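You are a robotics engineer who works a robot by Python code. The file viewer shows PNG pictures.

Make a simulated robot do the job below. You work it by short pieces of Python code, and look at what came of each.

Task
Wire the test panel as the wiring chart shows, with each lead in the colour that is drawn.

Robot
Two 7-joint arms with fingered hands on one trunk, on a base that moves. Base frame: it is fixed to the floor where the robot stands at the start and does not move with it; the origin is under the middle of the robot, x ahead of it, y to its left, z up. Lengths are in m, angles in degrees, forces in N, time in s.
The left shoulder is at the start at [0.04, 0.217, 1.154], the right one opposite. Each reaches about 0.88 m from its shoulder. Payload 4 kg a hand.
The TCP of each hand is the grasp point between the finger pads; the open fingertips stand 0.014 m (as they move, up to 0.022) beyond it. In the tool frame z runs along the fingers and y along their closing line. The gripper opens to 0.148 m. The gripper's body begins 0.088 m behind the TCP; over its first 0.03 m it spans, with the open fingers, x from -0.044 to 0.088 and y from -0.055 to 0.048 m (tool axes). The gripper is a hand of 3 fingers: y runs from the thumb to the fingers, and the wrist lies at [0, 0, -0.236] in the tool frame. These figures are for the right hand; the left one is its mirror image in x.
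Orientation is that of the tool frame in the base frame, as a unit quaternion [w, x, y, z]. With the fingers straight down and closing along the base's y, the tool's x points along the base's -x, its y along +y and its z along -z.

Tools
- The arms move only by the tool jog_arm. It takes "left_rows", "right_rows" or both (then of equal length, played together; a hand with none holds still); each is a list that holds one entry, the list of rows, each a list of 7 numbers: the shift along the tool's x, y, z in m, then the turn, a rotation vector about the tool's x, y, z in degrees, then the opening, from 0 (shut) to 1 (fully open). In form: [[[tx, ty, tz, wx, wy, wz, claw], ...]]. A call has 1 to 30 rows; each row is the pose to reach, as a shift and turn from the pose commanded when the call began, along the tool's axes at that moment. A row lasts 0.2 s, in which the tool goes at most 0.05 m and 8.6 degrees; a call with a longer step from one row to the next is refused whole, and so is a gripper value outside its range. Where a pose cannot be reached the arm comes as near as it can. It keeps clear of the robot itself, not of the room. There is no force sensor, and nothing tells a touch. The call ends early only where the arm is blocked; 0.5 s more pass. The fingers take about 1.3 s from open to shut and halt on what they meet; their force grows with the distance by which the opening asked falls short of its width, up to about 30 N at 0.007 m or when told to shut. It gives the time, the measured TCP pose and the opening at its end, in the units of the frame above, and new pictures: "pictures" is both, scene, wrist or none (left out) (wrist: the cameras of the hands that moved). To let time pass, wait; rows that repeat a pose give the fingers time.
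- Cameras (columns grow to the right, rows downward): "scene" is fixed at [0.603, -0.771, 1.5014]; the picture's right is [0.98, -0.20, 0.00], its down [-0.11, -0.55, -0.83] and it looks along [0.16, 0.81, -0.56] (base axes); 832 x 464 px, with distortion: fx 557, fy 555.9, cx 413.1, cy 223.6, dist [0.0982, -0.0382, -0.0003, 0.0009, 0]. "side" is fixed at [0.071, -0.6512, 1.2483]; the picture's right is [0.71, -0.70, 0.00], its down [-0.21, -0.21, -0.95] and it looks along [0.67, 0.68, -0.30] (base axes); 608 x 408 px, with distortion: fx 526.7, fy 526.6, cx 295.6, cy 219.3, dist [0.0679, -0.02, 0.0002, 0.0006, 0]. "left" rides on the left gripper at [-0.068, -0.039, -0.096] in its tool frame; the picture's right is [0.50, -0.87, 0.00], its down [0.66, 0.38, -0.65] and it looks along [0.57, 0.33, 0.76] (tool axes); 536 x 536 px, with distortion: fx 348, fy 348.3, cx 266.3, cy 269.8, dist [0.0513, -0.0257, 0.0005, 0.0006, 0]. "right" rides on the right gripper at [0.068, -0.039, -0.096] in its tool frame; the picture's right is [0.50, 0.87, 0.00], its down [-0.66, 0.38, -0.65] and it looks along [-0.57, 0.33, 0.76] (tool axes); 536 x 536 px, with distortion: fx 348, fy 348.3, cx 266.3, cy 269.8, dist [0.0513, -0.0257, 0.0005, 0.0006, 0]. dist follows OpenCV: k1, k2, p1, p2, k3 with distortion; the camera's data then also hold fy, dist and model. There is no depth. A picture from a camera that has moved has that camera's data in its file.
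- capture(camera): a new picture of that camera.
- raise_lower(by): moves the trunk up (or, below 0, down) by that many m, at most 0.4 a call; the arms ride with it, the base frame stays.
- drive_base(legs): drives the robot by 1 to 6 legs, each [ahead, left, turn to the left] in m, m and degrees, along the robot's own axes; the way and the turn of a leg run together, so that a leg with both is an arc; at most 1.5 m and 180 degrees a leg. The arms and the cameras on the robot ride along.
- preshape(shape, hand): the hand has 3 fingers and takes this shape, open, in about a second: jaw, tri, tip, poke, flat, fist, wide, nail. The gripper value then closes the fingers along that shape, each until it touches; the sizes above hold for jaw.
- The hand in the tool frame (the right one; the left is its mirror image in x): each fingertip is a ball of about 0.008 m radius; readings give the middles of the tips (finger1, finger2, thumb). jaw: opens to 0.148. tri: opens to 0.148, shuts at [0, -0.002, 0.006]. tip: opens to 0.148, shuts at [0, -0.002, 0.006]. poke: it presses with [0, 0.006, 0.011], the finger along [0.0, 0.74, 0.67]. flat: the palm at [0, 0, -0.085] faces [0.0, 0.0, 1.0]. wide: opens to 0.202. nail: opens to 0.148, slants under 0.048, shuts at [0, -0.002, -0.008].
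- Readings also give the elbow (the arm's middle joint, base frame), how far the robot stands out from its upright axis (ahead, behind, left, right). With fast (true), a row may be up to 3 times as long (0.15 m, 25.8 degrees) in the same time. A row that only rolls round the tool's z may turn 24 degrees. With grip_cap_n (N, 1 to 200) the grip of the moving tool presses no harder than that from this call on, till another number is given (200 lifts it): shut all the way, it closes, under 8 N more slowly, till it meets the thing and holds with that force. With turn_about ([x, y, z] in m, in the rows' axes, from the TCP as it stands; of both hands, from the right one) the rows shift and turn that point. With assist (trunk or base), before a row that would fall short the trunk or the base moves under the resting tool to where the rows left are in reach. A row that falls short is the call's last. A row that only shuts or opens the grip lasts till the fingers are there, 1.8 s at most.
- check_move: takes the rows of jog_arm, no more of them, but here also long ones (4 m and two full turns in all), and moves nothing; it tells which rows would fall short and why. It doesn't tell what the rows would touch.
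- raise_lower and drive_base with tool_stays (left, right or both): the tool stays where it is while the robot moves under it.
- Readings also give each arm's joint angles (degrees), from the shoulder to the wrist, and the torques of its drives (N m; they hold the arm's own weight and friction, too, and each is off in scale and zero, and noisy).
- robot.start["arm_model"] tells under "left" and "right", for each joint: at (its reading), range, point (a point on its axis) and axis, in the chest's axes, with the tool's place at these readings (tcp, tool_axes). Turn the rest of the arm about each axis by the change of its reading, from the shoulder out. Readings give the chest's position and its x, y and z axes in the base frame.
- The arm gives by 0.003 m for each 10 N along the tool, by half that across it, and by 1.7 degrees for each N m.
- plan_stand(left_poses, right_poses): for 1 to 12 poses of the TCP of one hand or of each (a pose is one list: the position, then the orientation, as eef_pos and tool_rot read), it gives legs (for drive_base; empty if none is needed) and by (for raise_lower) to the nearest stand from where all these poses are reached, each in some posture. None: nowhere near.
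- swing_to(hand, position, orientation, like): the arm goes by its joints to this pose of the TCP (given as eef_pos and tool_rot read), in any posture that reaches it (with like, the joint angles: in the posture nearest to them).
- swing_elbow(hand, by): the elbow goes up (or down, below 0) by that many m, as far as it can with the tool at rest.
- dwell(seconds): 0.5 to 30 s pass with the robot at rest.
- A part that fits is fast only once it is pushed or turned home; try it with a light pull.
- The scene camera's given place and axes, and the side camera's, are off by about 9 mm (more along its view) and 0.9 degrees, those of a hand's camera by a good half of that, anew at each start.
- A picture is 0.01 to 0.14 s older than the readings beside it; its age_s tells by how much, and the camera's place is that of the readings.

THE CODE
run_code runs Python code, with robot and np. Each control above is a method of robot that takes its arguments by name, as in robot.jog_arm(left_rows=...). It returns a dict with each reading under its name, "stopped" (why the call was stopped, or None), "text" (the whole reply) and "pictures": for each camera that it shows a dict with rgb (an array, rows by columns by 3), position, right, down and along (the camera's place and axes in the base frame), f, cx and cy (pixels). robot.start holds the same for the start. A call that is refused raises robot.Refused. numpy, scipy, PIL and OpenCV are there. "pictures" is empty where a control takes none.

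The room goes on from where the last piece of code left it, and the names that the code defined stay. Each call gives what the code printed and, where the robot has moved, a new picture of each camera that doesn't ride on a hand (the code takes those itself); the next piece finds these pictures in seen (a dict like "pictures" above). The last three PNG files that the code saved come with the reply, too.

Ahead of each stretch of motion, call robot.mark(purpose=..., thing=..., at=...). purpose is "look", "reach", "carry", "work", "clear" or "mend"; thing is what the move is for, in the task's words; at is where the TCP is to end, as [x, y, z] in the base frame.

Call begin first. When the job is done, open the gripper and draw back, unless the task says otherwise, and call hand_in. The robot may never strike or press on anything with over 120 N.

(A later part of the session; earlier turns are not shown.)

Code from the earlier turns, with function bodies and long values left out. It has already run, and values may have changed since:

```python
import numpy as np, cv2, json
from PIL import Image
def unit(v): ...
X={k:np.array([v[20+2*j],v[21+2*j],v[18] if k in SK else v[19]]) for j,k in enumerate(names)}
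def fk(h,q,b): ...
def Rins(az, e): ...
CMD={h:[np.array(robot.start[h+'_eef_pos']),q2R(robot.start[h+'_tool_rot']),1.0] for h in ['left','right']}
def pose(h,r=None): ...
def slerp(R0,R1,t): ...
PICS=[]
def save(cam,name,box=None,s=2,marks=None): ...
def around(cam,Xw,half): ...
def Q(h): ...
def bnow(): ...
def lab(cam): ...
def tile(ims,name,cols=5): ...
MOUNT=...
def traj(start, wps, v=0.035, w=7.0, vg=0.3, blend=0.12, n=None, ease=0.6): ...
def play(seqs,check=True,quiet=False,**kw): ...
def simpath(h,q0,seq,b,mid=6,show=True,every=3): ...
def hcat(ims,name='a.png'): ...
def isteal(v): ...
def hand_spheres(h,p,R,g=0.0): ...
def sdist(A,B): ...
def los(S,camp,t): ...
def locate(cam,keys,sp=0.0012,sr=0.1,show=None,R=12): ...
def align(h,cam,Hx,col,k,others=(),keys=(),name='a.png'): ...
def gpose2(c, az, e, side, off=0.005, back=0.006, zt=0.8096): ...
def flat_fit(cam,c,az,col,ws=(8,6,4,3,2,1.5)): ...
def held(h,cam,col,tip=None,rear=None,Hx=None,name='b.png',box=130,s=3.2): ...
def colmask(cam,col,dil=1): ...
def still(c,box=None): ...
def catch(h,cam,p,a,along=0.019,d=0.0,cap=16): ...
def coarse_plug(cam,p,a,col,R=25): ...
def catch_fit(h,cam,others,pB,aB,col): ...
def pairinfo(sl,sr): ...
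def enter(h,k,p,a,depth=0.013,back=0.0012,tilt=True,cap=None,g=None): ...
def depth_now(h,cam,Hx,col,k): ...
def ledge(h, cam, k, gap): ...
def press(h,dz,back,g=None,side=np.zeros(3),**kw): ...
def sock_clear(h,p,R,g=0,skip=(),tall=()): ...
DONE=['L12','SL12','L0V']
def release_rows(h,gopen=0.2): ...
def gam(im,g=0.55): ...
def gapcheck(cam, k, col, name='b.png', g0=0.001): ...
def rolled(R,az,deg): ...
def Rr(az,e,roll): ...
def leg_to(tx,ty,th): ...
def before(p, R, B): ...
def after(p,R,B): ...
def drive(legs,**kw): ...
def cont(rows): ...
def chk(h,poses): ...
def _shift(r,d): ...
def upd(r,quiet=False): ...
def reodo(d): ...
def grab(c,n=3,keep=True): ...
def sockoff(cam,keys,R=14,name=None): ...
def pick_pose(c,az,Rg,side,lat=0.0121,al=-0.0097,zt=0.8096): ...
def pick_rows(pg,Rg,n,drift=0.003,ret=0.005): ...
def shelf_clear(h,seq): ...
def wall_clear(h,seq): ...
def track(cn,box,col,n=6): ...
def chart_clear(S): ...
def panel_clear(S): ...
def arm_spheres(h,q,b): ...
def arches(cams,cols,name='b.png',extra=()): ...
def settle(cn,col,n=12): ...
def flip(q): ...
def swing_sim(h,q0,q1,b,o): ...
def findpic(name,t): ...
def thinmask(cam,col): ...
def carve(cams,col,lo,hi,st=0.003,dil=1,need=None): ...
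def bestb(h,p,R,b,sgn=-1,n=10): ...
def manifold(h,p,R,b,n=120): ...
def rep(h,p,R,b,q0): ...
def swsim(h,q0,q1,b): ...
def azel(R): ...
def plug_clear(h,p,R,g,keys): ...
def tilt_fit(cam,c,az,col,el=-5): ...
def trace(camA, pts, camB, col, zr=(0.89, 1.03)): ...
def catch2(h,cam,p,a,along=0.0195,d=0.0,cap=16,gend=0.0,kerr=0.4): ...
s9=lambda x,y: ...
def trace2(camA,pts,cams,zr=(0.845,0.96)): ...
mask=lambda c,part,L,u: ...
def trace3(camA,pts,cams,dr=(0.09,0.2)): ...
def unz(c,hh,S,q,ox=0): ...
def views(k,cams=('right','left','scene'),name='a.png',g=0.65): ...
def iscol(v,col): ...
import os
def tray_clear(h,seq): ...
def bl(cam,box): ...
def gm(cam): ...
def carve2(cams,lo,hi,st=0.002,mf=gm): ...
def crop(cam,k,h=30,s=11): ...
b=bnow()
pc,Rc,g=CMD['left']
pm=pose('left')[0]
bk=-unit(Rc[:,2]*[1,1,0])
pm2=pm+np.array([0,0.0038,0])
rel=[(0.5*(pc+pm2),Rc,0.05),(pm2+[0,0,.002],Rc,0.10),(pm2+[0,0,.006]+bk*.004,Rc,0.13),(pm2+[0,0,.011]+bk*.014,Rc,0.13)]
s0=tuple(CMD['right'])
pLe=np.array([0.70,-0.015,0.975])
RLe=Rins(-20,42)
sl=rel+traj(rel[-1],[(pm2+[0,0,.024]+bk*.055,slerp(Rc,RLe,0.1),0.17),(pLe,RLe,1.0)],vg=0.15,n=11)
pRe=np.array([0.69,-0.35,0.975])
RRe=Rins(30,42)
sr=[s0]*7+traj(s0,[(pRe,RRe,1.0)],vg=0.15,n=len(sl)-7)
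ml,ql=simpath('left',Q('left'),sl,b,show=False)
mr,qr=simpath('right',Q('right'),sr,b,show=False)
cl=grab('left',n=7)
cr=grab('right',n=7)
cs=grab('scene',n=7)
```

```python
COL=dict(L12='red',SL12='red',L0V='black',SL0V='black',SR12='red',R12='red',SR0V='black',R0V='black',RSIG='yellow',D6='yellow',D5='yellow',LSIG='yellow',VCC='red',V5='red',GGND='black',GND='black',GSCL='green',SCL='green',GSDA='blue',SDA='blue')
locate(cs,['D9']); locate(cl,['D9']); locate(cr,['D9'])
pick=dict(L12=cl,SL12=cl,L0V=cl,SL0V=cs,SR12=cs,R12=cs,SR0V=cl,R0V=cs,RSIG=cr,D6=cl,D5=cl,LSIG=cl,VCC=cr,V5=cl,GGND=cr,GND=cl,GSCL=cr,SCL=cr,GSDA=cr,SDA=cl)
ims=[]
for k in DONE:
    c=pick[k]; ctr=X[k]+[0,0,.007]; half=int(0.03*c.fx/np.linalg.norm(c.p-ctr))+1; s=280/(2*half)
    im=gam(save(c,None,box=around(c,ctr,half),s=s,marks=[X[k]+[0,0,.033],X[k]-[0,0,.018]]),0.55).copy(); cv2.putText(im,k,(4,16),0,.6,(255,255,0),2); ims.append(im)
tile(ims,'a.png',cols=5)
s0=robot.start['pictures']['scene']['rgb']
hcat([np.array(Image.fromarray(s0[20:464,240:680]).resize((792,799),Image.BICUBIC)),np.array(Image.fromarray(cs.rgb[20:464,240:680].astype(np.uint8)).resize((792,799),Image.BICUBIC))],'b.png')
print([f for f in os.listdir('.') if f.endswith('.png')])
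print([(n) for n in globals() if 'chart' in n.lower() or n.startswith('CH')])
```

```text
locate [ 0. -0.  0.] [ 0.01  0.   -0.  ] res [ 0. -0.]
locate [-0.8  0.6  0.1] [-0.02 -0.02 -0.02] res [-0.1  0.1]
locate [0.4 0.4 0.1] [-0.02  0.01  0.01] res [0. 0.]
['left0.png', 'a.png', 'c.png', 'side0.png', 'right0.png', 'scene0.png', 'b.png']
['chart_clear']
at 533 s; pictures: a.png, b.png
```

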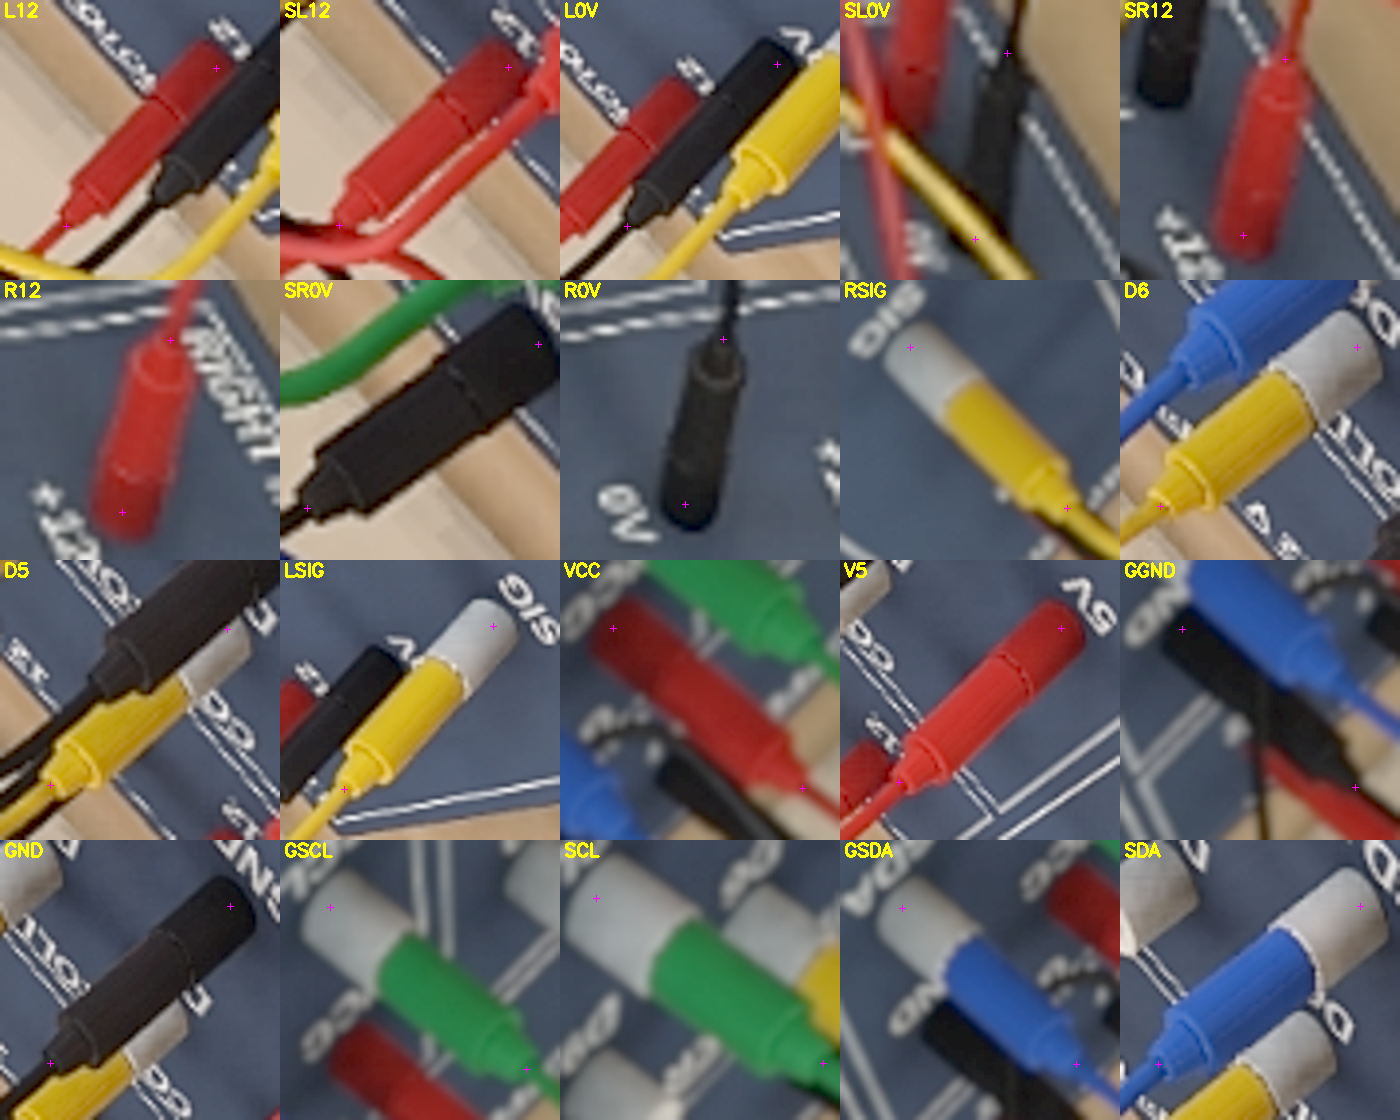

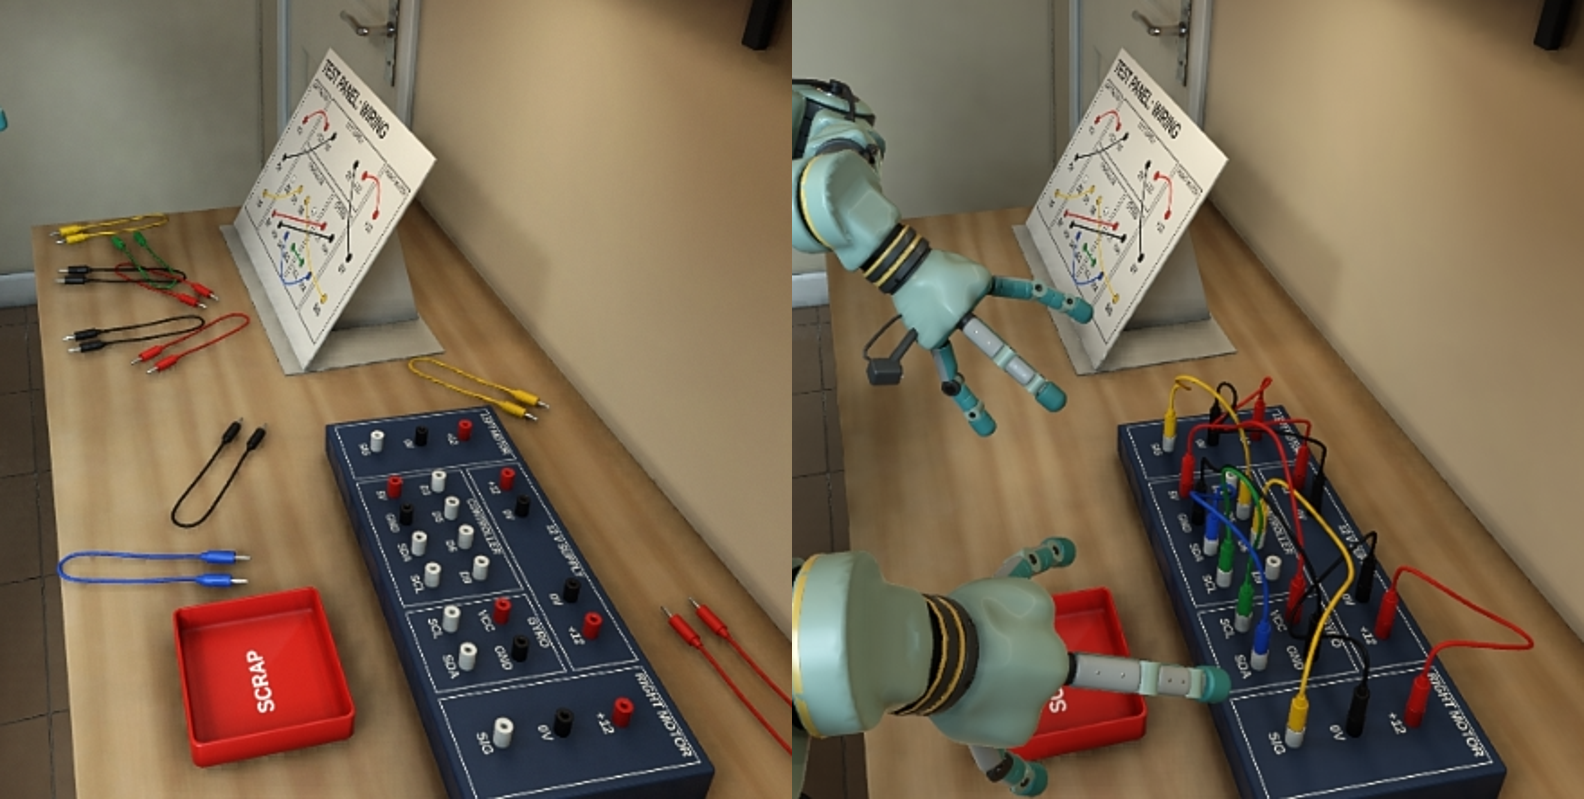

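```python
d=cs.ray(np.array([425.,140.])); cen=cs.p+d*((0.93-cs.p[2])/d[2]); print(cen)
sc=[]
for c in PICS:
    if c.name in MOUNT:
        Z=(cen-c.p)@c.R
        if Z[2]>0.1 and np.hypot(Z[0],Z[1])/Z[2]<0.5:
            v=unit(cen-c.p); L=lab(c); wh=((L[...,0]>62)&(np.hypot(L[...,1],L[...,2])<11)).mean()
            sc.append((round(wh,3),c.id,c.name,round(Z[2],2),c.st['t']))
sc.sort(reverse=True); print(sc[:10])
seen_t=[];sel=[]
for s in sc:
    if s[4] not in seen_t: seen_t.append(s[4]); sel.append(s[1])
tile([save(PICS[i],None,s=1.3) for i in sel[:4]],'a.png',cols=2)
```

```text
[0.8712 0.3913 0.93  ]
[(np.float64(0.149), 163, 'left', np.float64(0.47), 131.0), (np.float64(0.132), 1, 'right', np.float64(0.52), 2.7), (np.float64(0.126), 155, 'left', np.float64(0.48), 118.0)]
at 533 s; pictures: a.png
```

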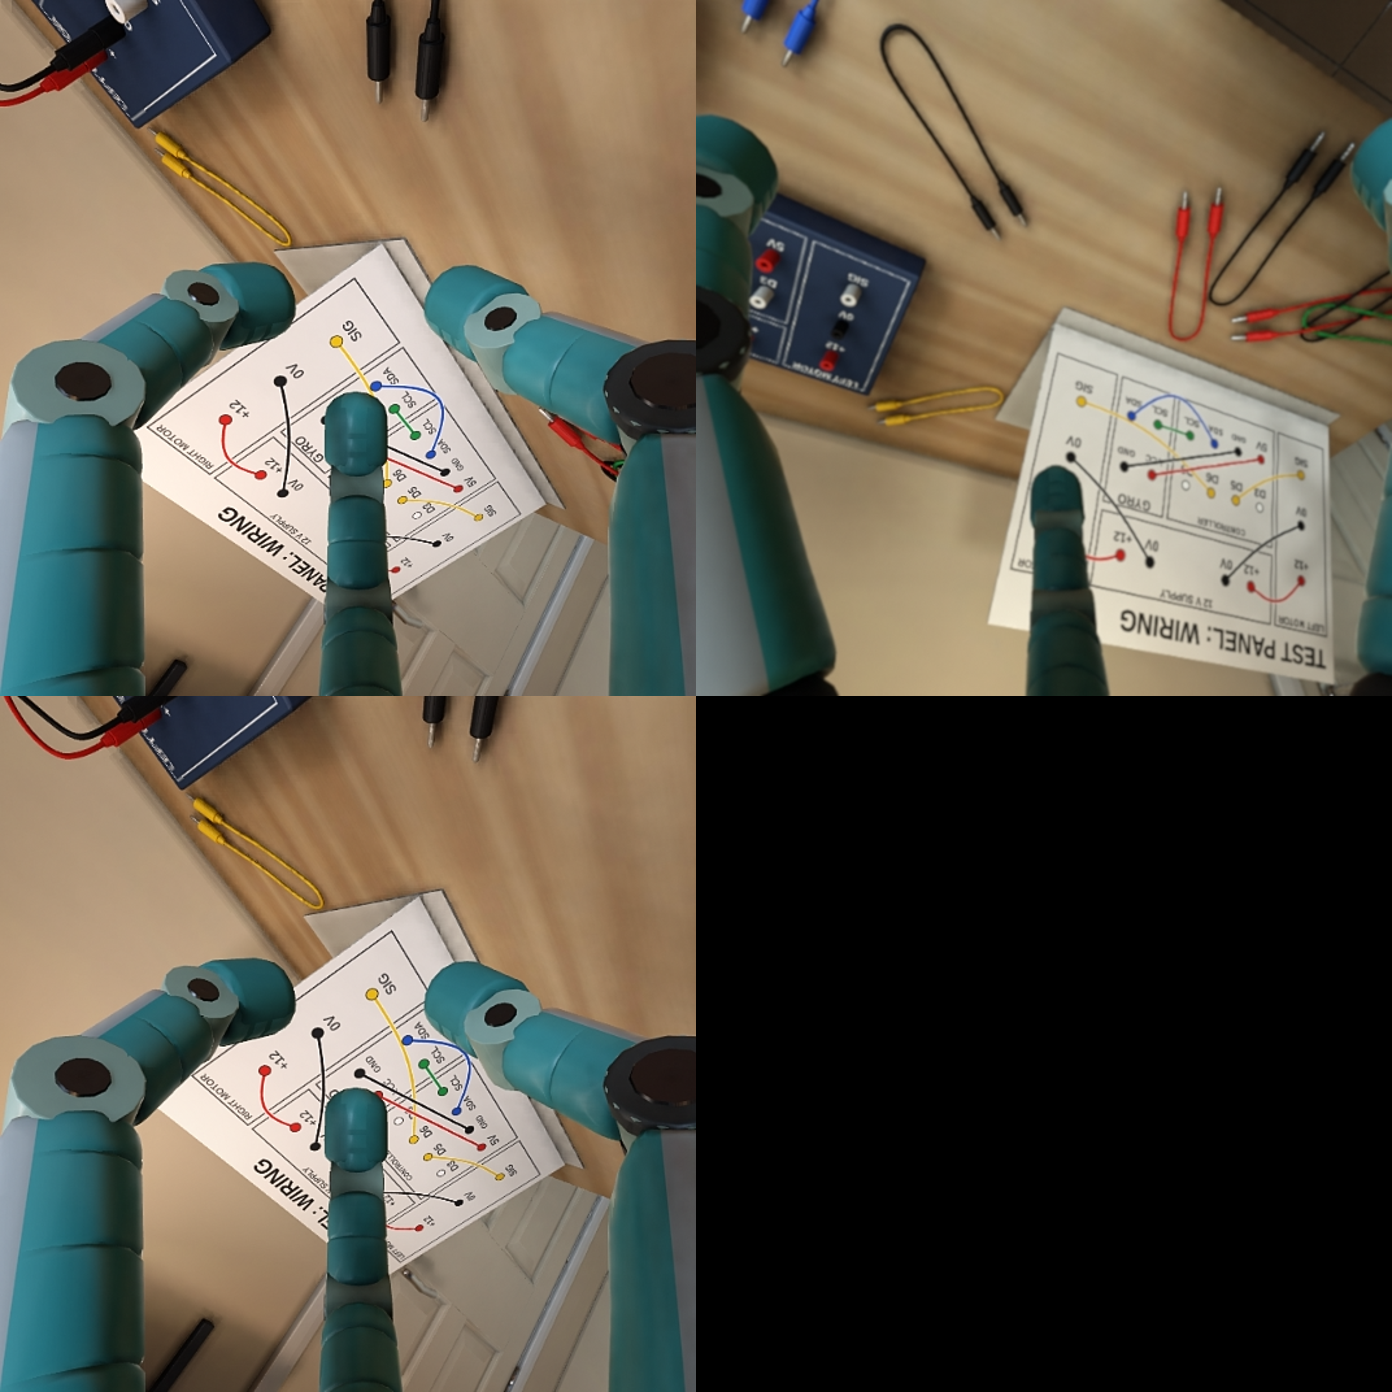

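Request:
hand_in()

```text
Handed in.
```

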